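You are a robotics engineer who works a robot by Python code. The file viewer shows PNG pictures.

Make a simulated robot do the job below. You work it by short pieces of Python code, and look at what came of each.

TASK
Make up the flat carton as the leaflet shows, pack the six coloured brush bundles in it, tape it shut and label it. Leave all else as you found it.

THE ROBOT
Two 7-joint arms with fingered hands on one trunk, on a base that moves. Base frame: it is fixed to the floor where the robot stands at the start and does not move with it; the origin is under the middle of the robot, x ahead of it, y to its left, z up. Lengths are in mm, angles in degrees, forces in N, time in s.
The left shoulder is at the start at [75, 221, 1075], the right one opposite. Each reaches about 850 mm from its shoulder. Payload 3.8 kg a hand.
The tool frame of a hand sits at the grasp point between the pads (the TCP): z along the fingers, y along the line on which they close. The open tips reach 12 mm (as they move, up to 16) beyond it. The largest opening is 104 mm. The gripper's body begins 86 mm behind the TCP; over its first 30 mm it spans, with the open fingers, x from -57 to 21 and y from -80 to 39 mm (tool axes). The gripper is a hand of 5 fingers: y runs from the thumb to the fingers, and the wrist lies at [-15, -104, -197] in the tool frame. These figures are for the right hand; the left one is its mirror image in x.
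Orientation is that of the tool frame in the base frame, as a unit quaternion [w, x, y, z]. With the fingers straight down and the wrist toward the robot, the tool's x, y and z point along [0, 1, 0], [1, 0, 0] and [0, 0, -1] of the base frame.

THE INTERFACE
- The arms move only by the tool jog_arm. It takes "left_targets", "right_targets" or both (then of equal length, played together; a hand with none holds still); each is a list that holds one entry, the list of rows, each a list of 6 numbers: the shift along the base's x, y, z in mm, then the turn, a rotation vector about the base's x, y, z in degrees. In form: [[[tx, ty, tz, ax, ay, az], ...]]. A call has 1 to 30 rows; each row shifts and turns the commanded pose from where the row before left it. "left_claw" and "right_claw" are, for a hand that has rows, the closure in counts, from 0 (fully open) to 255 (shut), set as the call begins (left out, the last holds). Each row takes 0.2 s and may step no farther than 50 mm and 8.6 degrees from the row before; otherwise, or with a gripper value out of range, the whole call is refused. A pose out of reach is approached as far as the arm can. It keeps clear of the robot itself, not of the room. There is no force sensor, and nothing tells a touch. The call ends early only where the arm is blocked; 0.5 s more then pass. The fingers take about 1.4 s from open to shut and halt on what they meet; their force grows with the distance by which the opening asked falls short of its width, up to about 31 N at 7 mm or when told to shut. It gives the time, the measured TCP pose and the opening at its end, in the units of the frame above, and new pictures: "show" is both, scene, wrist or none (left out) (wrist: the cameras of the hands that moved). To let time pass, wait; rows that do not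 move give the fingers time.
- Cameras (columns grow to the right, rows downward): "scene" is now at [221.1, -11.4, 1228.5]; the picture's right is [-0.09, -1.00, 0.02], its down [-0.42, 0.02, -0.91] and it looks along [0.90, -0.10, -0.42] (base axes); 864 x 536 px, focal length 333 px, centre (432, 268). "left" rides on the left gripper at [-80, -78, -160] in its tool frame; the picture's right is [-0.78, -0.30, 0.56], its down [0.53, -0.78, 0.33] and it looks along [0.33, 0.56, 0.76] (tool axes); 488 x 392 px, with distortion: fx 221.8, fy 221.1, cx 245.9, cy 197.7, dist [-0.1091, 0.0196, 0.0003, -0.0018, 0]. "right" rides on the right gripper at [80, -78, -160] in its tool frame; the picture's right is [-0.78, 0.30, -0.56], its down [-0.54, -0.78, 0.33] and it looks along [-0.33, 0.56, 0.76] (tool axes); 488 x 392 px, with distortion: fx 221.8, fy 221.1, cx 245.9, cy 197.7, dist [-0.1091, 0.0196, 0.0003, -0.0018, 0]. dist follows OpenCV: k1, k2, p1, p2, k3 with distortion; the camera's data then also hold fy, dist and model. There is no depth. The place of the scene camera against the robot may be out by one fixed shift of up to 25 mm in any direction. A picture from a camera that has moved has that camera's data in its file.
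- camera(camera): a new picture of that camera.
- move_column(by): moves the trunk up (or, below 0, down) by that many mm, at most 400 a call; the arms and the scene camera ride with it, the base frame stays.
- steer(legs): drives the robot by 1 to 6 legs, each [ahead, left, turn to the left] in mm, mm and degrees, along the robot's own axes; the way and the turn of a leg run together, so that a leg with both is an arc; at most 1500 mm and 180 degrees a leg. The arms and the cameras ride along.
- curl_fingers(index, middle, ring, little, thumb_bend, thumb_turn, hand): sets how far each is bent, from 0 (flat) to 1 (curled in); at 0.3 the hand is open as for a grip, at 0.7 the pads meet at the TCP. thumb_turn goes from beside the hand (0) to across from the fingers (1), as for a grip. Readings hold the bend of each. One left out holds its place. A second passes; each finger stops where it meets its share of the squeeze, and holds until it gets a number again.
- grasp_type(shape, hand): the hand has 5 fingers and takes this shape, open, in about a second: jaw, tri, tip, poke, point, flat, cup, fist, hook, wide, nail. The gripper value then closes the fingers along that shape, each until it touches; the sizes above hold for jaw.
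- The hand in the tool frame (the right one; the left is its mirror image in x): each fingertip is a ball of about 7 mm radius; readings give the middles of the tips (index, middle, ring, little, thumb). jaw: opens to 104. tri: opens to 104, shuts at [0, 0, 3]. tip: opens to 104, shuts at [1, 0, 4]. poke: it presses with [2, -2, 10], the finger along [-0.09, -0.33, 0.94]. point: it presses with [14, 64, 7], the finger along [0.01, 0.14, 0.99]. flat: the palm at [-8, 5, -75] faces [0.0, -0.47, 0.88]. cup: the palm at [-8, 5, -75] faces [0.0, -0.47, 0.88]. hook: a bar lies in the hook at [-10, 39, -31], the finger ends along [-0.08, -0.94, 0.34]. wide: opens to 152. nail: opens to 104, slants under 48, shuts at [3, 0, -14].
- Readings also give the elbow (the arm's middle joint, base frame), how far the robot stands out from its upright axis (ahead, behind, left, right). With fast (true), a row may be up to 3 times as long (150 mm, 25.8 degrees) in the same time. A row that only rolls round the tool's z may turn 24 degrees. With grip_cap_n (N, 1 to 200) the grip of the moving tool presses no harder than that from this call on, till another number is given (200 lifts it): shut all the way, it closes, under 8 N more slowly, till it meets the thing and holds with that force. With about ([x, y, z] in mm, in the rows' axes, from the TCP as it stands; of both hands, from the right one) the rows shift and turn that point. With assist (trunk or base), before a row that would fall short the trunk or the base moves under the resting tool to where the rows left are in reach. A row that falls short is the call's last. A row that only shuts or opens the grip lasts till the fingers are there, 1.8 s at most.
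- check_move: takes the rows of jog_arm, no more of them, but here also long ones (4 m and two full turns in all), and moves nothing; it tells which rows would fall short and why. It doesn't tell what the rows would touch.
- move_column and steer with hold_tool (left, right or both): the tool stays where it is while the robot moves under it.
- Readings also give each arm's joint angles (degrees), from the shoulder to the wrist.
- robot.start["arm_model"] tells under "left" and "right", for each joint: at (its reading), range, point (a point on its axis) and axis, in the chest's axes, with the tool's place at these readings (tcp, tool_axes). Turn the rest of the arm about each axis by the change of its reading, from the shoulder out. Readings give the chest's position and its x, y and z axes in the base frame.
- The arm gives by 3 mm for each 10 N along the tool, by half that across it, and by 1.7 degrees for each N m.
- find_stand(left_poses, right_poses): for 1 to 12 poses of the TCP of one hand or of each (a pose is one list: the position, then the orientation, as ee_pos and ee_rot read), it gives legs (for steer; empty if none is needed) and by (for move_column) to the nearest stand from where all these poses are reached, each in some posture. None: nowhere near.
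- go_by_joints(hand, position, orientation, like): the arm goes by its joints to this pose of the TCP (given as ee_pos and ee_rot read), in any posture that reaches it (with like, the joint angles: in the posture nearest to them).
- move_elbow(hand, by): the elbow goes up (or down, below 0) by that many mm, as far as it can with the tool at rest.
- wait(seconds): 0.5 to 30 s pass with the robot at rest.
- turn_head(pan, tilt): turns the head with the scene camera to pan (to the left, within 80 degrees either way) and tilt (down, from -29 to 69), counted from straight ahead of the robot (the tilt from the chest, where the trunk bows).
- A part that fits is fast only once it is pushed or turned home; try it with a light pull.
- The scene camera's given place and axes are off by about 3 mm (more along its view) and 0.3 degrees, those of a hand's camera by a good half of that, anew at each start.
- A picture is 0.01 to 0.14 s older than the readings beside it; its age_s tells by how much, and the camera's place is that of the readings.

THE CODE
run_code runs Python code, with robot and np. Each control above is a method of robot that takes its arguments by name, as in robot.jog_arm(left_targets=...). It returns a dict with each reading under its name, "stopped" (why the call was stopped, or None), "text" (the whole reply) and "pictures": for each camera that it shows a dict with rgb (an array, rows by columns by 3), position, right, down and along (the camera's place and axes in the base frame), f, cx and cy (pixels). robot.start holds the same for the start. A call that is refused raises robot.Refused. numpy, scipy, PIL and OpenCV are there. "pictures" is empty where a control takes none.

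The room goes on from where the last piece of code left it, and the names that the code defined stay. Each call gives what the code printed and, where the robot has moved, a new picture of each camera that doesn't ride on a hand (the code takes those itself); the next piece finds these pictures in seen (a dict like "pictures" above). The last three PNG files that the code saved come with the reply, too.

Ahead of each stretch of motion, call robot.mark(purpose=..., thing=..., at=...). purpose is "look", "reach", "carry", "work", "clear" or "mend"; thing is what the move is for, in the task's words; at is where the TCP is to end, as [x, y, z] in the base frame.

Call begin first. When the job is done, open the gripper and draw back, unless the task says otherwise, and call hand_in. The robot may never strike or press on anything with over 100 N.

Request:
begin()

```text
The code runs in /workdir/runs/start0.
time_s: 0.0
left_ee_pos: [429.0, 184.4, 948.2]
left_ee_rot: [0.001, 0.707, 0.707, -0.001]
left_gripper_width: 103.9
left_shape: jaw
left_bend: [0.3, 0.3, 0.3, 0.3, 0.3, 0.97]
left_fingertips: [[-6.0, 58.6, 3.1], [12.0, 59.2, 3.8], [27.2, 60.3, 0.4], [42.7, 57.4, -19.0], [0.0, -58.3, 2.1]]
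left_joint angles: [50.7, 44.8, -18.8, 141.8, 47.7, -115.0, 50.1]
left_elbow: [224.5, 421.6, 920.5]
right_ee_pos: [418.2, -105.8, 970.0]
right_ee_rot: [0.0, 0.708, 0.706, 0.0]
right_gripper_width: 103.6
right_shape: jaw
right_bend: [0.3, 0.3, 0.3, 0.3, 0.3, 0.97]
right_fingertips: [[6.4, 59.1, 3.0], [-11.1, 58.9, 3.9], [-28.3, 58.7, -0.3], [-42.7, 57.1, -19.3], [-0.5, -58.9, 2.3]]
right_joint angles: [84.9, 46.6, -52.7, 139.1, 60.3, -110.1, 74.9]
right_elbow: [285.8, -416.5, 1022.9]
trunk travel left (down, up): [-160.0, 296.0]
robot x, y, heading: [-0.5, 1.4, -0.1]
stands out: [505.0, 316.0, 495.0, 481.0]
chest position: [37.9, -0.9, 1082.5]
chest axes: [[0.9738, 0.0, -0.2272], [0.0, 1.0, 0.0], [0.2272, 0.0, 0.9738]]
head pan, tilt: [-5.6, 12.0]
at 0 s; pictures: scene
```

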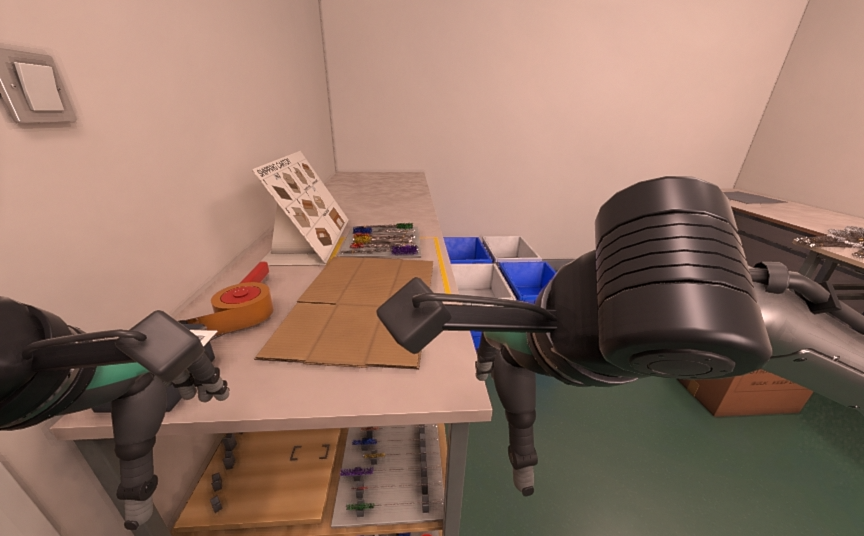

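```python
from PIL import Image
import numpy as np, json
print(robot.start.keys())
print(robot.start['text'] if 'text' in robot.start else '')
for c in ['scene','left','right']:
    r=robot.camera(camera=c)
    p=r['pictures'][c]
    print(c,{k:(v if k!='rgb' else v.shape) for k,v in p.items()})
    im=Image.fromarray(p['rgb'])
    im=im.resize((im.width*2,im.height*2),Image.LANCZOS)
    im.save(f'{c}0.png')
print(robot.start['arm_model'])
```

```text
dict_keys(['stopped', 'text', 'time_s', 'left_ee_pos', 'left_ee_rot', 'left_gripper_width', 'left_shape', 'left_bend', 'left_fingertips', 'left_joint angles', 'left_elbow', 'right_ee_pos', 'right_ee_rot', 'right_gripper_width', 'right_shape', 'right_bend', 'right_fingertips', 'right_joint angles', 'right_elbow', 'trunk travel left (down, up)', 'robot x, y, heading', 'stands out', 'chest position', 'chest axes', 'head pan, tilt', 'pictures', 'arm_model'])
time_s: 0.0
left_ee_pos: [429.0, 184.4, 948.2]
left_ee_rot: [0.001, 0.707, 0.707, -0.001]
left_gripper_width: 103.9
left_shape: jaw
left_bend: [0.3, 0.3, 0.3, 0.3, 0.3, 0.97]
left_fingertips: [[-6.0, 58.6, 3.1], [12.0, 59.2, 3.8], [27.2, 60.3, 0.4], [42.7, 57.4, -19.0], [0.0, -58.3, 2.1]]
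left_joint angles: [50.7, 44.8, -18.8, 141.8, 47.7, -115.0, 50.1]
left_elbow: [224.5, 421.6, 920.5]
right_ee_pos: [418.2, -105.8, 970.0]
right_ee_rot: [0.0, 0.708, 0.706, 0.0]
right_gripper_width: 103.6
right_shape: jaw
right_bend: [0.3, 0.3, 0.3, 0.3, 0.3, 0.97]
right_fingertips: [[6.4, 59.1, 3.0], [-11.1, 58.9, 3.9], [-28.3, 58.7, -0.3], [-42.7, 57.1, -19.3], [-0.5, -58.9, 2.3]]
right_joint angles: [84.9, 46.6, -52.7, 139.1, 60.3, -110.1, 74.9]
right_elbow: [285.8, -416.5, 1022.9]
trunk travel left (down, up): [-160.0, 296.0]
robot x, y, heading: [-0.5, 1.4, -0.1]
stands out: [505.0, 316.0, 495.0, 481.0]
chest position: [37.9, -0.9, 1082.5]
chest axes: [[0.9738, 0.0, -0.2272], [0.0, 1.0, 0.0], [0.2272, 0.0, 0.9738]]
head pan, tilt: [-5.6, 12.0]
scene {'position': array([ 221.1,  -11.4, 1228.5]), 'right': array([-0.0946, -0.9953,  0.0221]), 'down': array([-0.4234,  0.0201, -0.9057]), 'along': array([ 0.901 , -0.095 , -0.4233]), 'f': 333.2, 'cx': 432.0, 'cy': 268.0, 'age_s': 0.019, 'rgb': (536, 864, 3)}
left {'position': array([ 353.4,  104.4, 1108.1]), 'right': array([-0.2965, -0.7761, -0.5565]), 'down': array([-0.7775,  0.5346, -0.3314]), 'along': array([ 0.5547,  0.3344, -0.7619]), 'f': 221.8, 'cx': 245.9, 'cy': 197.7, 'fy': 221.1, 'dist': array([-0.1091,  0.0196,  0.0003, -0.0018,  0.    ]), 'model': 'radial', 'age_s': 0.048, 'rgb': (392, 488, 3)}
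right {'position': array([ 340.8,  -26.3, 1129.1]), 'right': array([ 0.2957, -0.7751,  0.5583]), 'down': array([-0.7771, -0.535 , -0.3313]), 'along': array([ 0.5556, -0.3359, -0.7606]), 'f': 221.8, 'cx': 245.9, 'cy': 197.7, 'fy': 221.1, 'dist': array([-0.1091,  0.0196,  0.0003, -0.0018,  0.    ]), 'model': 'radial', 'age_s': 0.026, 'rgb': (392, 488, 3)}
{'left': {'at': [50.67, 44.8, -18.84, 141.82, 47.66, -115.0, 50.12], 'range': [[-66.0, 170.0], [-23.0, 147.0], [-147.0, 147.0], [2.0, 144.0], [-164.0, 164.0], [-115.0, 115.0], [-172.0, 172.0]], 'point': [[39.7, 152.1, 0.2], [39.7, 221.1, 0.2], [87.8, 282.8, -39.2], [222.9, 420.1, -113.7], [256.0, 354.6, -33.0], [266.7, 199.5, 126.9], [309.0, 199.5, 91.6]], 'axis': [[0.0, -1.0, 0.0], [0.6336, 0.0, 0.7736], [-0.5489, -0.7046, 0.4496], [0.3113, -0.6715, -0.6724], [-0.0481, 0.6955, -0.7169], [-0.4919, -0.6411, -0.5891], [-0.7676, -0.0001, 0.641]], 'slides': [False, False, False, False, False, False, False], 'tcp': [413.3, 184.5, -41.5], 'tool_axes': [[0.0, 1.0, 0.0001], [0.9738, -0.0001, 0.2272], [0.2272, 0.0001, -0.9738]]}, 'right': {'at': [84.94, 46.57, -52.66, 139.13, 60.28, -110.14, 74.94], 'range': [[-66.0, 170.0], [-23.0, 147.0], [-147.0, 147.0], [2.0, 144.0], [-164.0, 164.0], [-115.0, 115.0], [-172.0, 172.0]], 'point': [[39.7, -152.1, 0.2], [39.7, -221.1, 0.2], [99.7, -284.7, -5.1], [258.2, -417.0, -1.1], [274.4, -323.7, 52.9], [250.6, -121.4, 143.9], [292.8, -121.5, 108.6]], 'axis': [[0.0, -1.0, 0.0], [-0.0879, 0.0, -0.9961], [0.6848, -0.7262, -0.0605], [-0.3689, -0.417, 0.8307], [-0.1066, 0.9068, 0.4079], [0.619, -0.2605, 0.741], [0.7673, -0.001, -0.6413]], 'slides': [False, False, False, False, False, False, False], 'tcp': [397.1, -106.6, -24.5], 'tool_axes': [[0.0012, 1.0, -0.0001], [0.9739, -0.0012, 0.2268], [0.2268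, -0.0004, -0.9739]]}}
at 0 s; pictures: scene0.png, left0.png, right0.png
```

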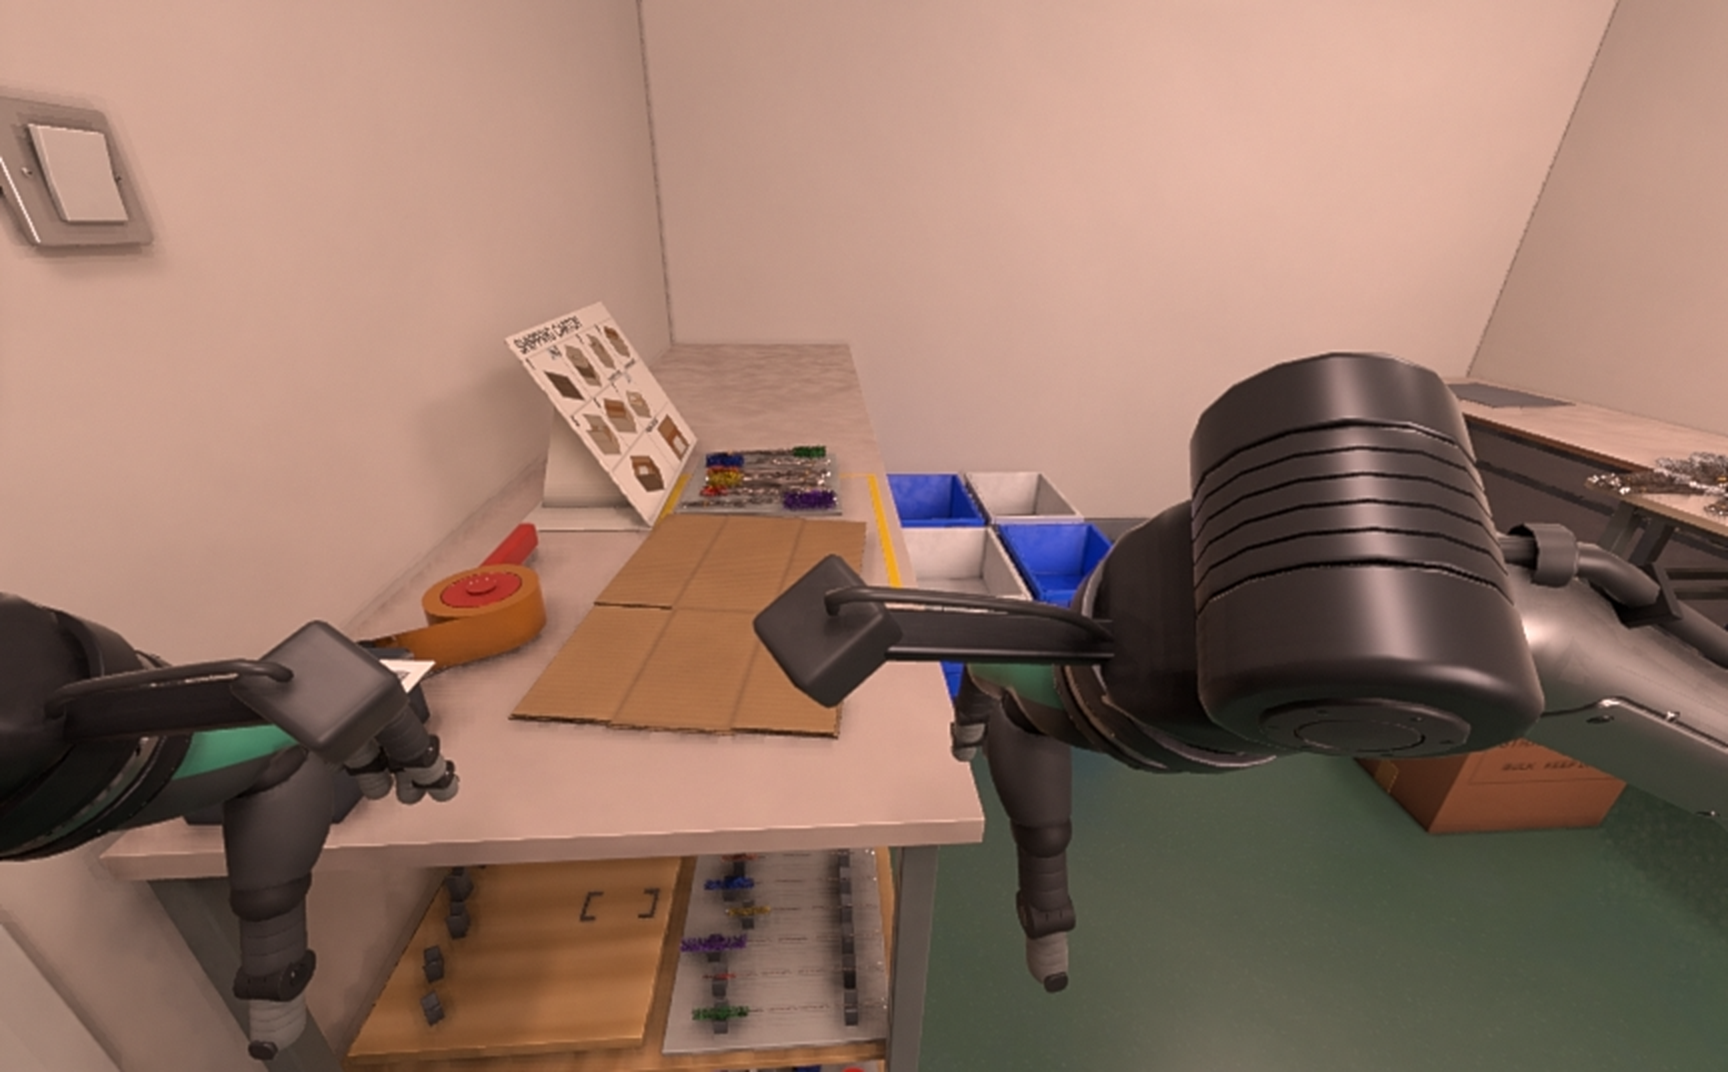

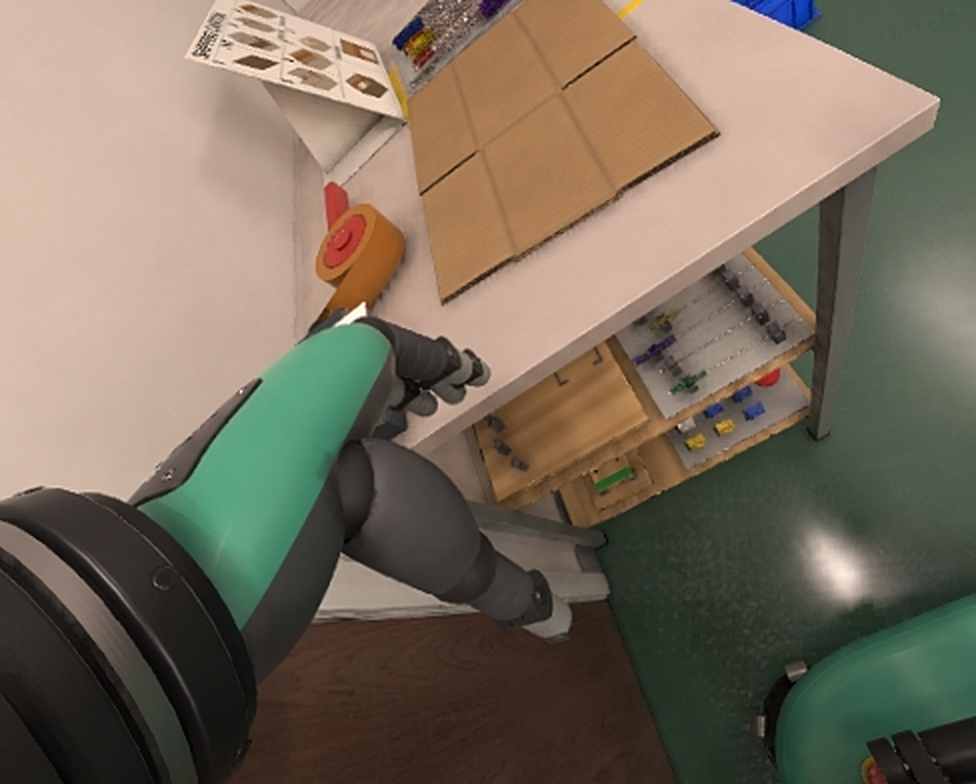

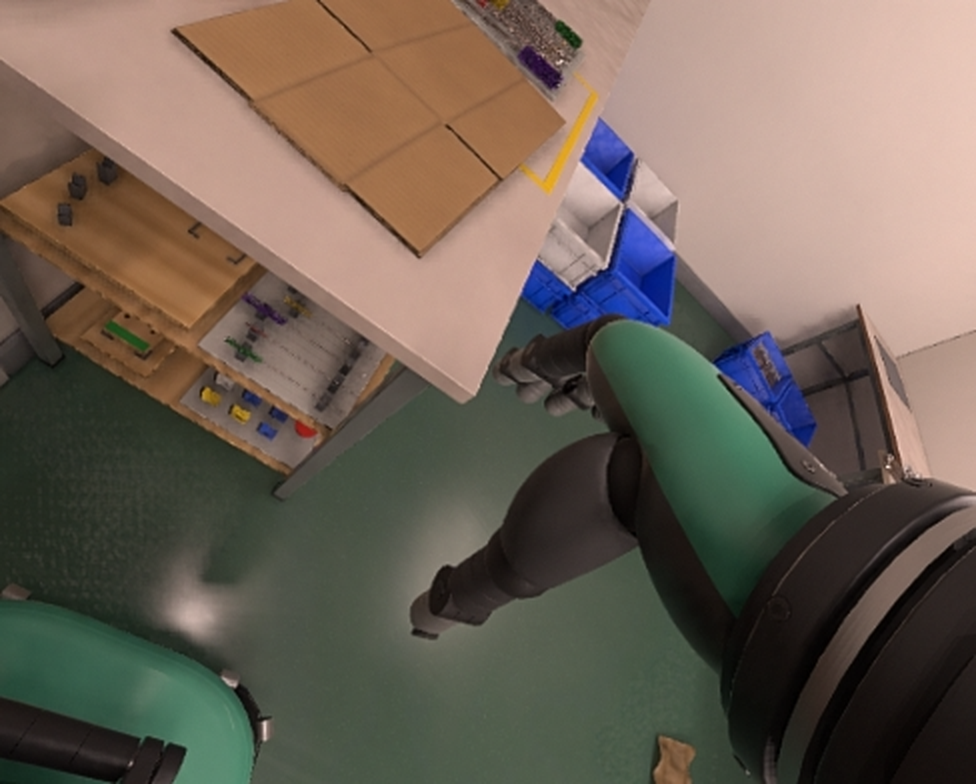

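```python
import cv2
from scipy.spatial.transform import Rotation as Rot
np.set_printoptions(precision=1,suppress=True,linewidth=160)
def cam(c):
    return robot.camera(camera=c)['pictures'][c]
def KD(p):
    K=np.array([[p['f'],0,p['cx']],[0,p.get('fy',p['f']),p['cy']],[0,0,1.]])
    D=np.array(p.get('dist',np.zeros(5)),float)
    return K,D
def ray(p,u,v):
    K,D=KD(p)
    xy=cv2.undistortPointsIter(np.array([[[u,v]]],float),K,D,None,None,(3,50,1e-9))[0,0]
    d=xy[0]*np.array(p['right'])+xy[1]*np.array(p['down'])+np.array(p['along'])
    return np.array(p['position'],float),d/np.linalg.norm(d)
def onz(p,u,v,z):
    o,d=ray(p,u,v); return o+d*(z-o[2])/d[2]
def onplane(p,u,v,p0,n):
    o,d=ray(p,u,v); return o+d*np.dot(np.array(p0)-o,n)/np.dot(d,n)
def tri(*obs):
    A=np.zeros((3,3));b=np.zeros(3);rs=[]
    for p,u,v in obs:
        o,d=ray(p,u,v);M=np.eye(3)-np.outer(d,d);A+=M;b+=M@o;rs.append((o,M))
    X=np.linalg.solve(A,b)
    return X,[round(float(np.linalg.norm(M@(X-o))),1) for o,M in rs]
def proj(p,X):
    K,D=KD(p);X=np.atleast_2d(np.array(X,float))
    R=np.array([p['right'],p['down'],p['along']]);Y=(X-np.array(p['position']))@R.T
    uv,_=cv2.projectPoints(Y,np.zeros(3),np.zeros(3),K,D)
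    return uv[:,0]
from PIL import ImageDraw
def crop(p,u0,v0,u1,v1,s,name,grid=True,pts=None):
    im=Image.fromarray(p['rgb']).crop((u0,v0,u1,v1)).resize((int((u1-u0)*s),int((v1-v0)*s)),Image.BICUBIC)
    d=ImageDraw.Draw(im)
    if grid:
        st=10 if s>=5 else (20 if s>=2.5 else 50)
        for u in range((u0//st+1)*st,u1,st):
            x=(u+.5-u0)*s; d.line([(x,0),(x,8)],fill='yellow'); d.text((x+2,8),str(u),fill='yellow')
        for v in range((v0//st+1)*st,v1,st):
            y=(v+.5-v0)*s; d.line([(0,y),(8,y)],fill='yellow'); d.text((10,y-5),str(v),fill='yellow')
    if pts is not None:
        for (u,v) in proj(p,pts):
            x=(u+.5-u0)*s;y=(v+.5-v0)*s
            d.ellipse([x-3,y-3,x+3,y+3],outline='cyan')
    im.save(name)
def ortho(p,z,x0,x1,y0,y1,s,name):
    # top view: up = +x, left = +y
    H=int((x1-x0)*s);W=int((y1-y0)*s)
    xs=x1-(np.arange(H)+.5)/s; ys=y1-(np.arange(W)+.5)/s
    XX,YY=np.meshgrid(xs,ys,indexing='ij')
    P=np.stack([XX.ravel(),YY.ravel(),np.full(XX.size,z)],1)
    uv=projf(p,P).reshape(H,W,2).astype(np.float32)
    o=cv2.remap(p['rgb'],uv[...,0],uv[...,1],cv2.INTER_CUBIC)
    im=Image.fromarray(o);d=ImageDraw.Draw(im)
    st=50 if s<3 else 20
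    for x in range(int(x0//st+1)*st,int(x1),st):
        v=(x1-x)*s; d.line([(0,v),(10,v)],fill='yellow'); d.text((12,v-5),str(x),fill='yellow')
    for y in range(int(y0//st+1)*st,int(y1),st):
        u=(y1-y)*s; d.line([(u,0),(u,10)],fill='yellow'); d.text((u+2,10),str(y),fill='yellow')
    im.save(name)
def projf(p,P):
    K,D=KD(p)
    R=np.array([p['right'],p['down'],p['along']]);Y=(P-np.array(p['position']))@R.T
    z=np.where(Y[:,2]>1,Y[:,2],1e-3)
    x=Y[:,0]/z;y=Y[:,1]/z;r2=x*x+y*y
    k=1+D[0]*r2+D[1]*r2*r2
    xd=x*k+2*D[2]*x*y+D[3]*(r2+2*x*x);yd=y*k+D[2]*(r2+2*y*y)+2*D[3]*x*y
    return np.stack([K[0,0]*xd+K[0,2],K[1,1]*yd+K[1,2]],1)
S0=cam('scene');L0=cam('left');R0=cam('right')
print('table corner',tri((S0,492,410),(L0,469,50),(R0,236,196)), tri((L0,469,50),(R0,236,196)))
print('carton NL',tri((S0,255,358),(L0,221,150),(R0,86,15)),tri((L0,221,150),(R0,86,15)))
print('carton NR',tri((S0,419,367),(L0,359,66),(R0,210,127)),tri((L0,359,66),(R0,210,127)))
crop(S0,235,135,365,275,8,'a.png')
crop(L0,80,0,220,80,8,'b.png')
crop(S0,160,200,480,380,5,'c.png')
```

```text
table corner (array([ 551.9, -137.7,  834.7]), [10.0, 6.5, 4.2]) (array([ 555. , -142.8,  821.8]), [0.8, 0.8])
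carton NL (array([688.4, 237.5, 835.9]), [10.2, 4.3, 6.1]) (array([690.6, 240.9, 827.3]), [1.1, 1.1])
carton NR (array([648.5, -39.2, 833.5]), [10.9, 6.7, 4.6]) (array([651.4, -40.9, 823. ]), [1.0, 1.0])
at 0 s; pictures: a.png, b.png, c.png
```

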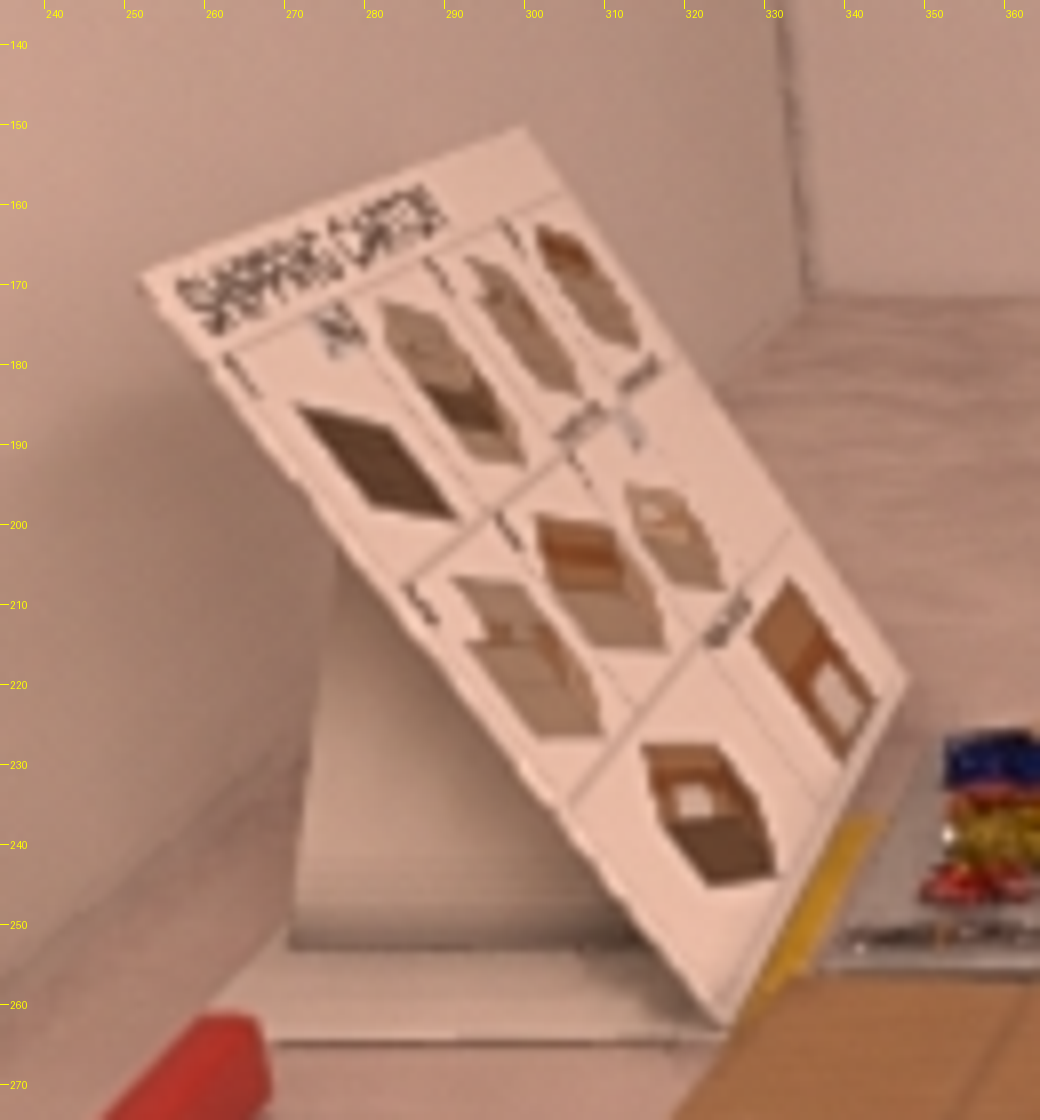

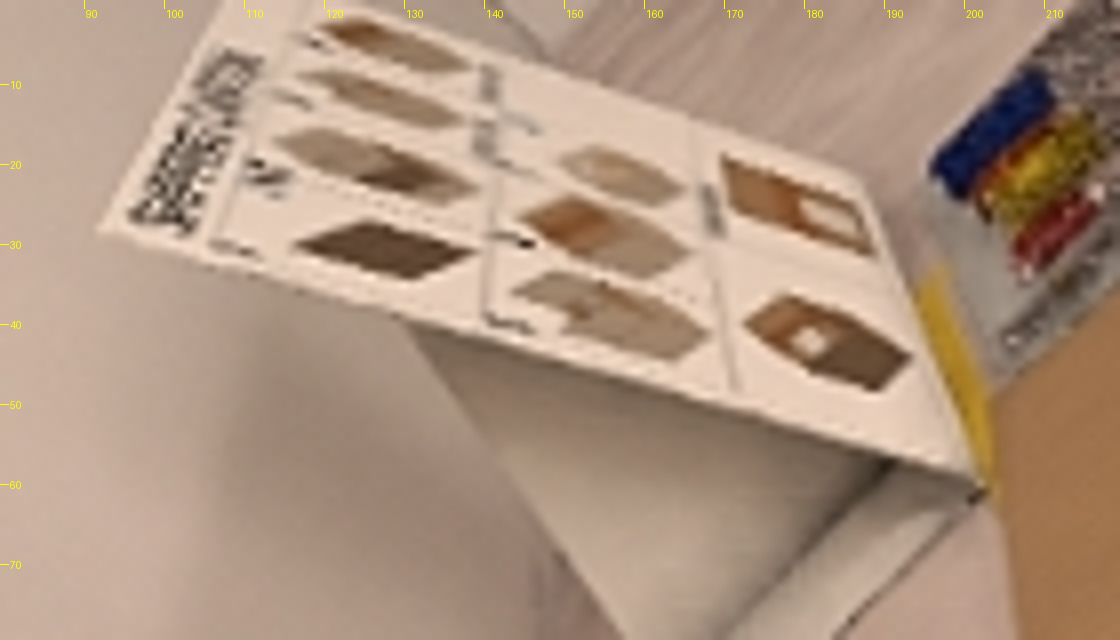

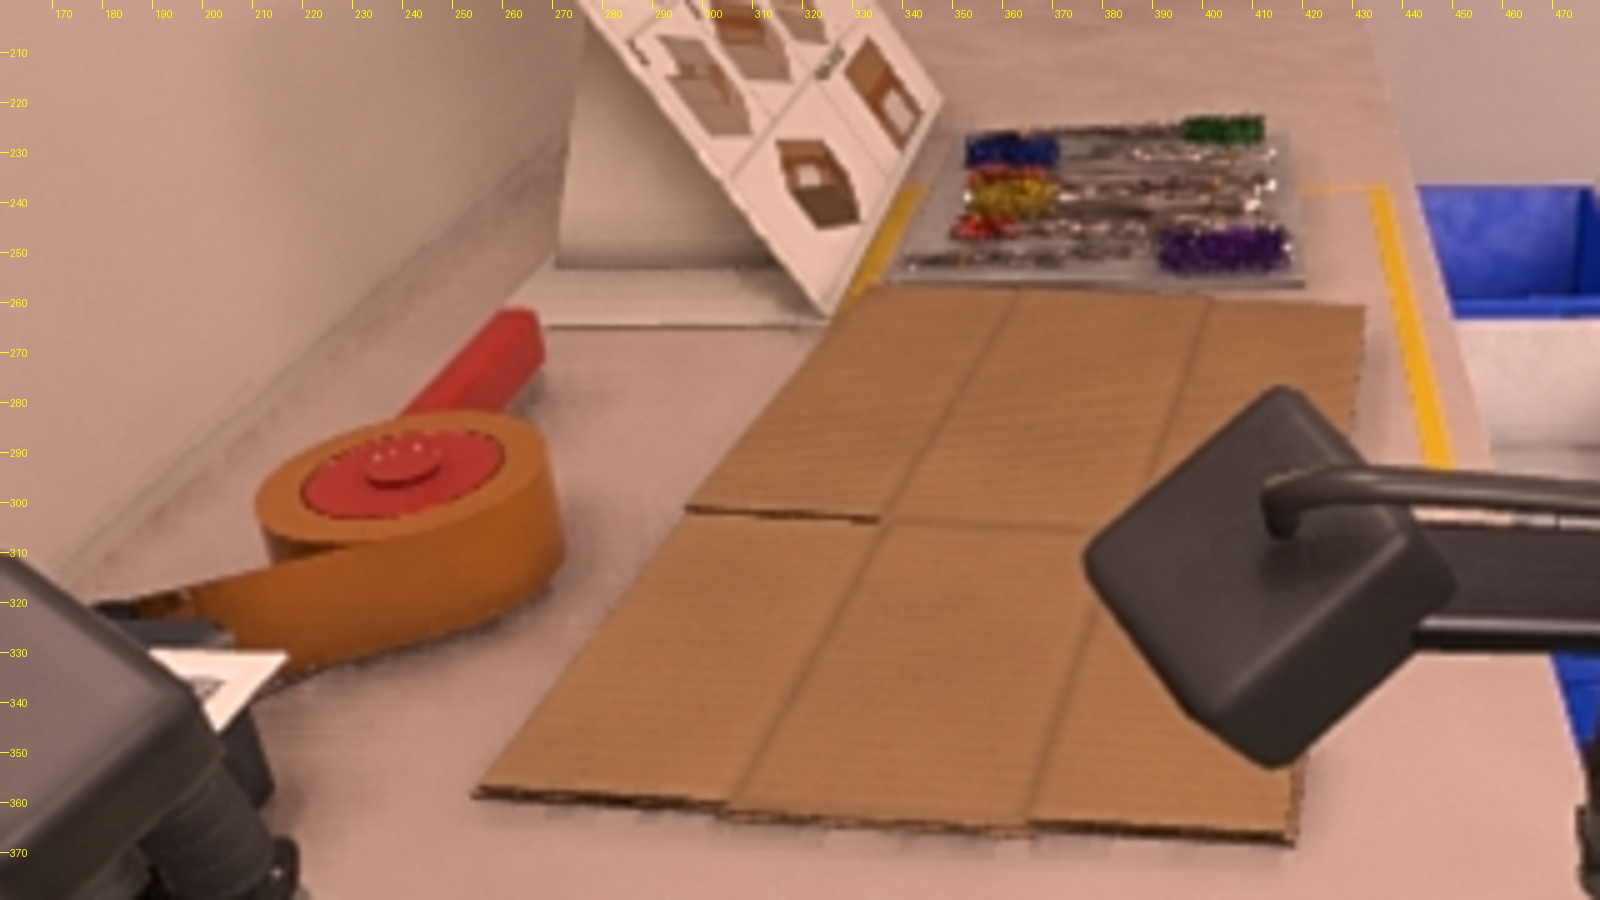

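```python
ortho(L0,822,450,1450,-300,600,1.0,'a.png')
ortho(R0,822,450,1450,-300,600,1.0,'b.png')
ortho(S0,822,450,1450,-300,600,1.0,'c.png')
for nm,(u,v) in {'tab far R':(425,172),'tab far L':(335,172),'tab near L':(52,428),'corner':(492,410)}.items():
    print(nm,onz(S0,u,v,840))
print('leg',onz(R0,139,247,0),onz(L0,410,218,0))
print('crate',onz(R0,262,148,0),onz(R0,280,164,0),onz(R0,333,160,0))
print('box',onz(S0,715,415,0),onz(S0,800,412,0))
print('rag',onz(R0,338,375,0))
```

```text
tab far R [2666.8 -202.   840. ]
tab far L [2639.1  423.5  840. ]
tab near L [575.4 450.2 840. ]
corner [ 560.5 -139.6  840. ]
leg [ 574.7 -101.8    0. ] [ 572.1 -100.     0. ]
crate [1659.5 -501.8    0. ] [1645.7 -703.3    0. ] [ 2251.8 -1333.6     0. ]
box [ 1189.5 -1434.5     0. ] [ 1174.8 -1854.3     0. ]
rag [  350.5 -1673.3     0. ]
at 0 s; pictures: a.png, b.png, c.png
```

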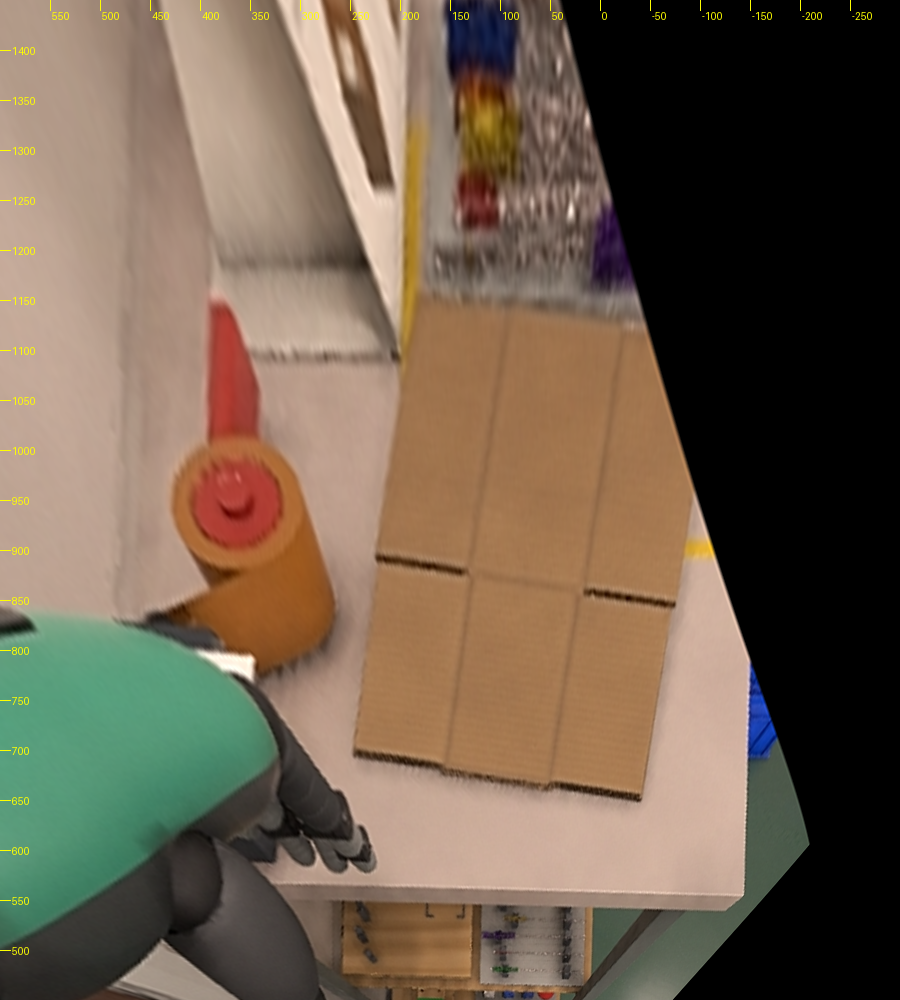

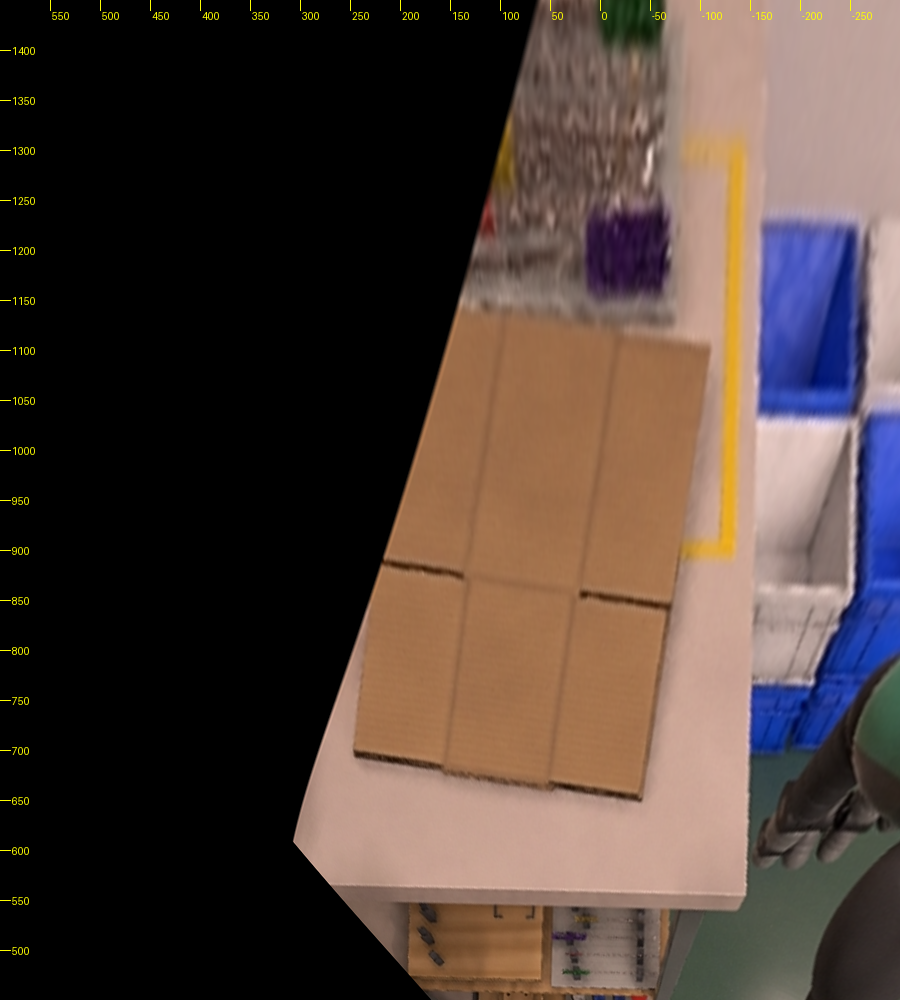

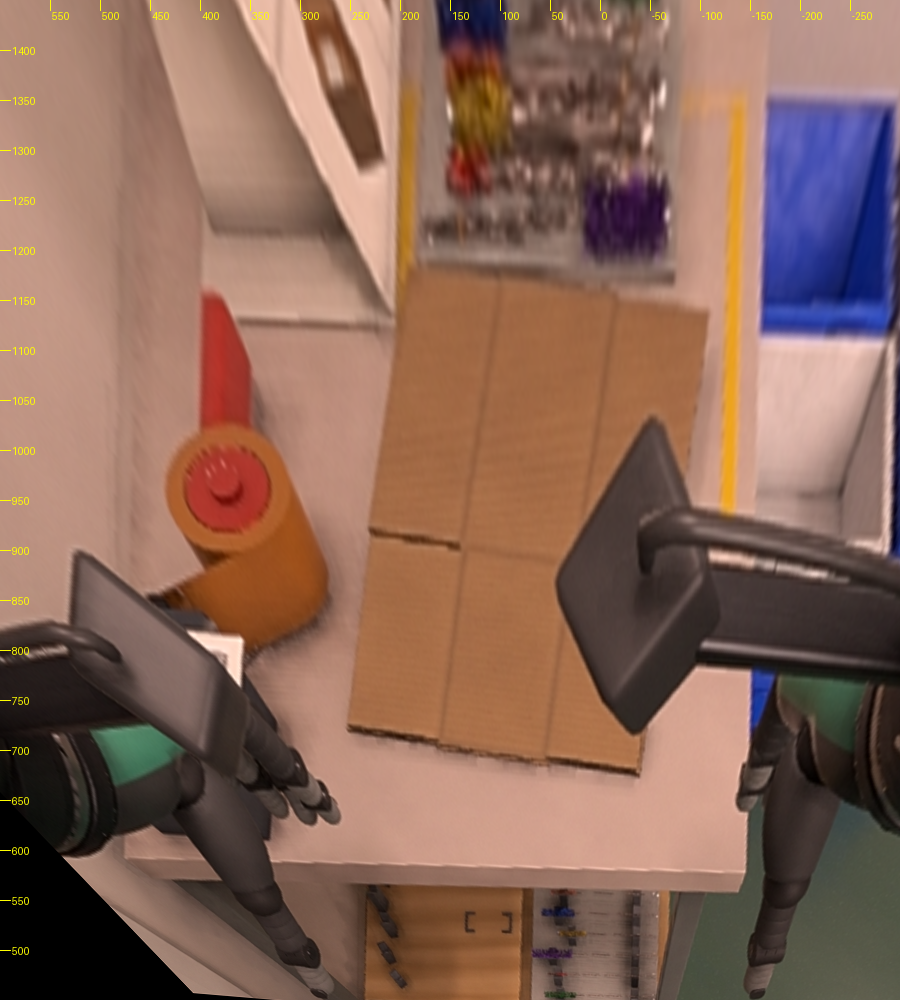

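```python
ortho(R0,0,-300,2100,-2000,400,0.4,'a.png')
ortho(S0,0,-300,2100,-2000,400,0.4,'b.png')
print(tri((L0,398,336),(R0,6,296)))
for z in (100,200,300): print(z,onz(L0,398,336,z),onz(L0,380,363,z),onz(R0,6,296,z),onz(R0,115,339,z),onz(R0,133,364,z))
```

```text
(array([218.8, 178.6, 182.1]), [1.8, 1.8])
100 [204.9 185.5 100. ] [145.1 286.3 100. ] [210.2 196.1 100. ] [ 209.2 -188.   100. ] [ 151.  -291.3  100. ]
200 [219.7 177.5 200. ] [165.8 268.3 200. ] [222.9 174.5 200. ] [ 222.  -172.3  200. ] [ 169.4 -265.6  200. ]
300 [234.4 169.4 300. ] [186.5 250.2 300. ] [235.6 152.9 300. ] [ 234.8 -156.6  300. ] [ 187.9 -239.8  300. ]
at 0 s; pictures: a.png, b.png
```

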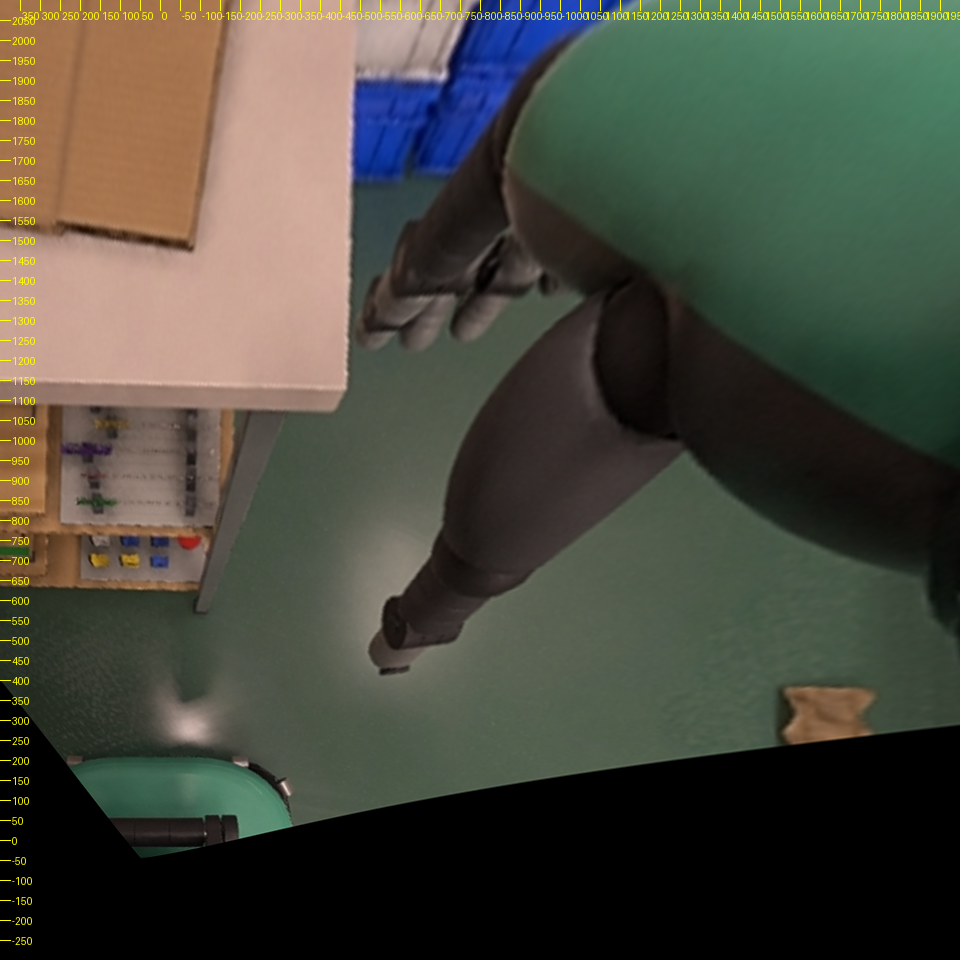

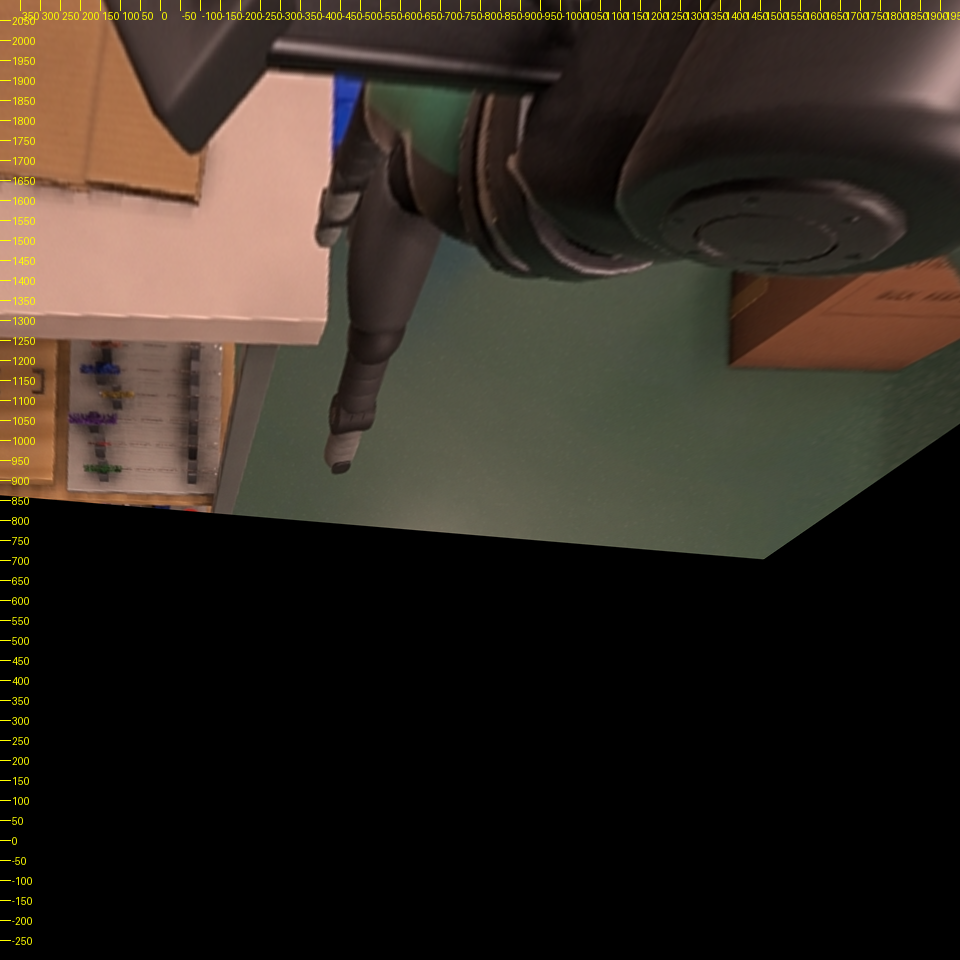

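```python
robot.mark(purpose="reach",thing="flat carton",at=[950,-100,1150])
r=robot.move_column(by=220)
print(r['text'])
r=robot.steer(legs=[[100,-600,35]])
print(r['text'])
S1=r['pictures']['scene'];L1=cam('left');R1=cam('right')
crop(L1,0,0,488,392,2,'a.png');crop(R1,0,0,488,392,2,'b.png')
```

```text
time_s: 3.2
left_ee_pos: [430.3, 185.0, 1167.5]
left_ee_rot: [-0.002, 0.707, 0.707, -0.001]
left_gripper_width: 103.9
left_shape: jaw
left_bend: [0.3, 0.3, 0.3, 0.3, 0.3, 0.97]
left_fingertips: [[-6.0, 58.6, 3.1], [12.0, 59.2, 3.8], [27.2, 60.3, 0.4], [42.7, 57.4, -19.0], [0.0, -58.3, 2.1]]
left_joint angles: [41.3, 41.8, -23.7, 130.2, 41.9, -108.6, 44.0]
left_elbow: [181.7, 405.6, 1153.9]
right_ee_pos: [418.1, -106.2, 1186.7]
right_ee_rot: [-0.002, 0.707, 0.707, -0.002]
right_gripper_width: 103.6
right_shape: jaw
right_bend: [0.3, 0.3, 0.3, 0.3, 0.3, 0.97]
right_fingertips: [[6.4, 59.1, 3.0], [-11.1, 58.9, 3.9], [-28.3, 58.7, -0.3], [-42.7, 57.1, -19.3], [-0.5, -58.9, 2.3]]
right_joint angles: [62.0, 39.0, -45.7, 128.5, 47.7, -110.1, 61.7]
right_elbow: [234.3, -389.7, 1211.1]
trunk travel left (down, up): [-380.0, 76.0]
robot x, y, heading: [-0.5, 1.4, -0.1]
stands out: [506.0, 316.0, 483.0, 459.0]
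chest position: [-24.2, 0.1, 1308.0]
chest axes: [[0.9998, 0.0, -0.018], [0.0, 1.0, 0.0], [0.018, 0.0, 0.9998]]
head pan, tilt: [-5.6, 12.0]
time_s: 7.3
left_ee_pos: [517.6, -140.8, 1167.8]
left_ee_rot: [-0.002, 0.461, 0.887, -0.001]
left_gripper_width: 103.9
left_shape: jaw
left_bend: [0.3, 0.3, 0.3, 0.3, 0.3, 0.97]
left_fingertips: [[-6.0, 58.6, 3.1], [12.0, 59.2, 3.8], [27.2, 60.3, 0.4], [42.7, 57.4, -19.0], [0.0, -58.3, 2.1]]
left_joint angles: [41.6, 41.7, -23.8, 130.2, 42.0, -108.8, 44.0]
left_elbow: [186.4, -97.9, 1156.6]
right_ee_pos: [674.9, -384.5, 1188.8]
right_ee_rot: [-0.001, 0.462, 0.887, -0.001]
right_gripper_width: 103.6
right_shape: jaw
right_bend: [0.3, 0.3, 0.3, 0.3, 0.3, 0.97]
right_fingertips: [[6.4, 59.1, 3.0], [-11.1, 58.9, 3.9], [-28.3, 58.7, -0.3], [-42.7, 57.1, -19.3], [-0.5, -58.9, 2.3]]
right_joint angles: [62.2, 39.0, -45.7, 128.5, 47.8, -110.3, 61.8]
right_elbow: [688.4, -718.6, 1211.1]
trunk travel left (down, up): [-379.0, 78.0]
robot x, y, heading: [267.2, -536.1, 34.8]
stands out: [506.0, 332.0, 482.0, 459.0]
chest position: [251.9, -551.1, 1308.8]
chest axes: [[0.8187, 0.5739, -0.0177], [-0.574, 0.8189, 0.0007], [0.0149, 0.0096, 0.9998]]
head pan, tilt: [-5.6, 12.0]
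at 7 s; pictures: scene, a.png, b.png
```

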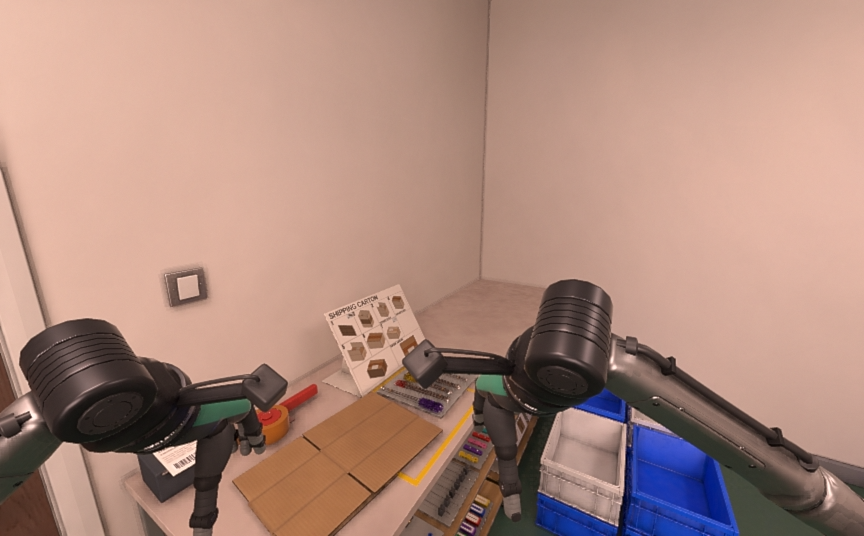

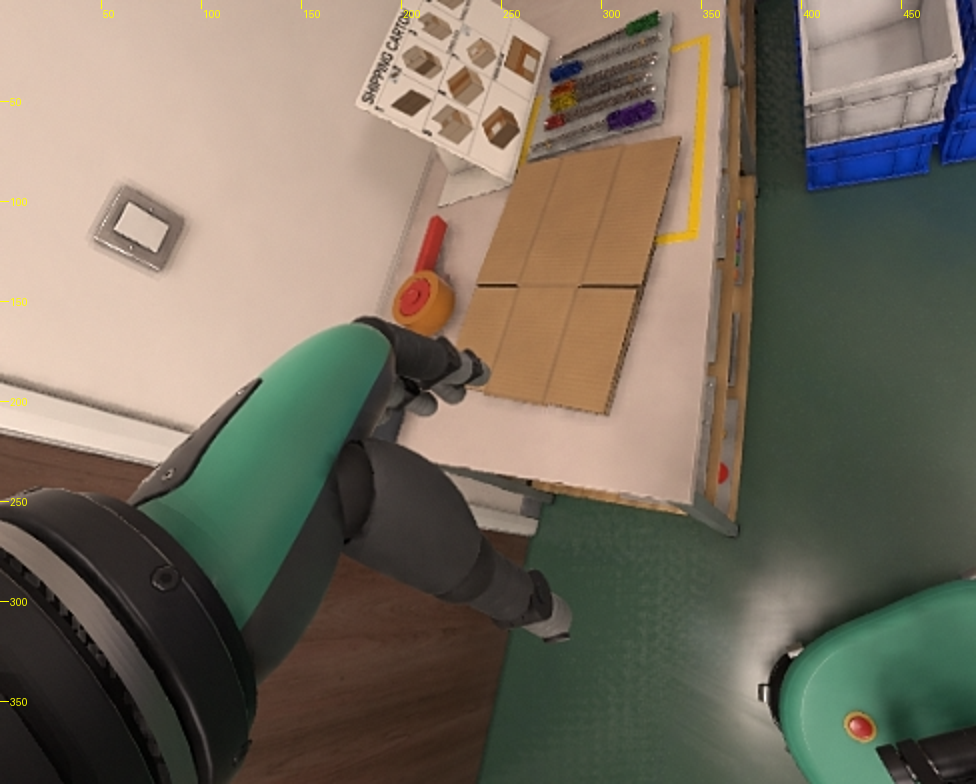

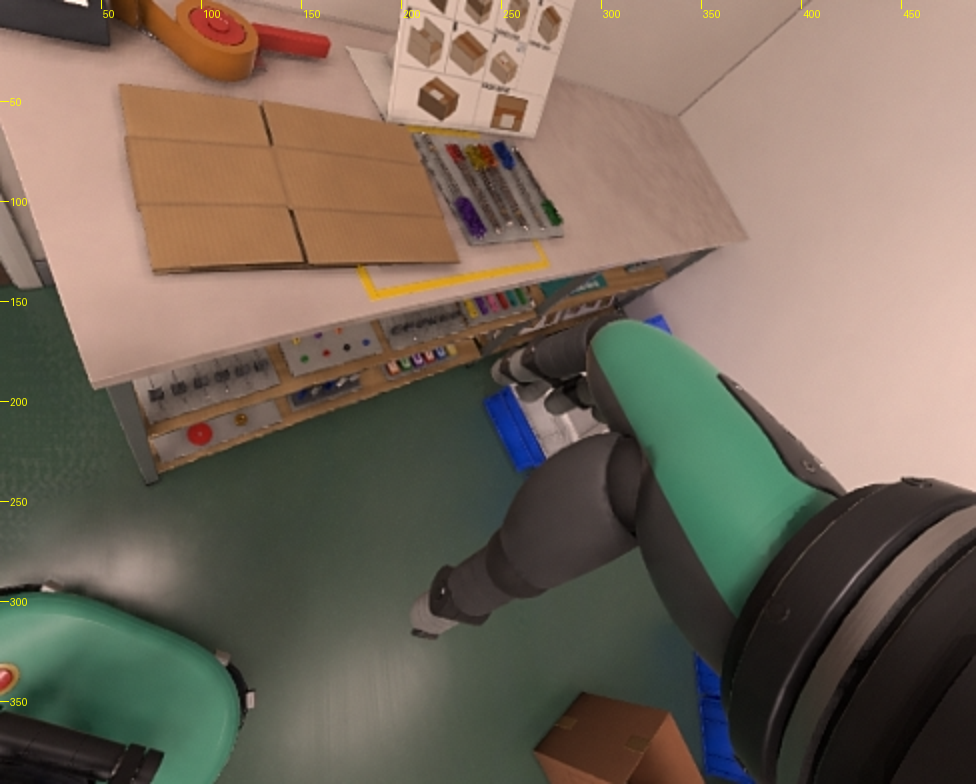

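```python
def leg_to(cur,tgt):
    h=np.radians(cur[2]);d=np.array(tgt[:2],float)-np.array(cur[:2])
    d=np.array([[np.cos(h),np.sin(h)],[-np.sin(h),np.cos(h)]])@d
    th=np.radians(tgt[2]-cur[2])
    if abs(th)<1e-4: v=d
    else:
        M=np.array([[np.sin(th),-(1-np.cos(th))],[1-np.cos(th),np.sin(th)]])/th
        v=np.linalg.solve(M,d)
    return [float(v[0]),float(v[1]),float(np.degrees(th))]
lg=leg_to(r['robot x, y, heading'],[950,-480,88.6]);print(lg)
r=robot.steer(legs=[lg])
print(r['stopped'],r['robot x, y, heading'])
r=robot.turn_head(pan=0,tilt=45)
print(r['text'])
S2=r['pictures']['scene'];L2=cam('left');R2=cam('right')
crop(L2,0,0,488,392,2,'a.png');crop(R2,0,0,488,392,2,'b.png')
```

```text
[387.16986974030374, -596.2583968256421, 53.8]
None [950.3, -485.7, 88.4]
time_s: 13.0
left_ee_pos: [778.6, -51.3, 1169.0]
left_ee_rot: [-0.001, 0.016, 1.0, -0.001]
left_gripper_width: 103.9
left_shape: jaw
left_bend: [0.3, 0.3, 0.3, 0.3, 0.3, 0.97]
left_fingertips: [[-6.0, 58.6, 3.1], [12.0, 59.2, 3.8], [27.2, 60.3, 0.4], [42.7, 57.4, -19.0], [0.0, -58.3, 2.1]]
left_joint angles: [41.6, 41.7, -23.8, 130.2, 42.0, -108.8, 44.0]
left_elbow: [548.6, -291.3, 1158.1]
right_ee_pos: [1069.6, -72.4, 1188.8]
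right_ee_rot: [0.001, 0.016, 1.0, -0.002]
right_gripper_width: 103.6
right_shape: jaw
right_bend: [0.3, 0.3, 0.3, 0.3, 0.3, 0.97]
right_fingertips: [[6.4, 59.1, 3.0], [-11.1, 58.9, 3.9], [-28.3, 58.7, -0.3], [-42.7, 57.1, -19.3], [-0.5, -58.9, 2.3]]
right_joint angles: [62.2, 39.0, -45.7, 128.5, 47.8, -110.3, 61.8]
right_elbow: [1347.3, -264.0, 1210.5]
trunk travel left (down, up): [-379.0, 78.0]
robot x, y, heading: [950.1, -485.8, 88.4]
stands out: [505.0, 383.0, 483.0, 458.0]
chest position: [948.8, -511.1, 1308.4]
chest axes: [[0.0307, 0.9994, -0.0175], [-0.9995, 0.0307, 0.0], [0.0005, 0.0174, 0.9998]]
head pan, tilt: [0.0, 45.0]
at 13 s; pictures: scene, a.png, b.png
```

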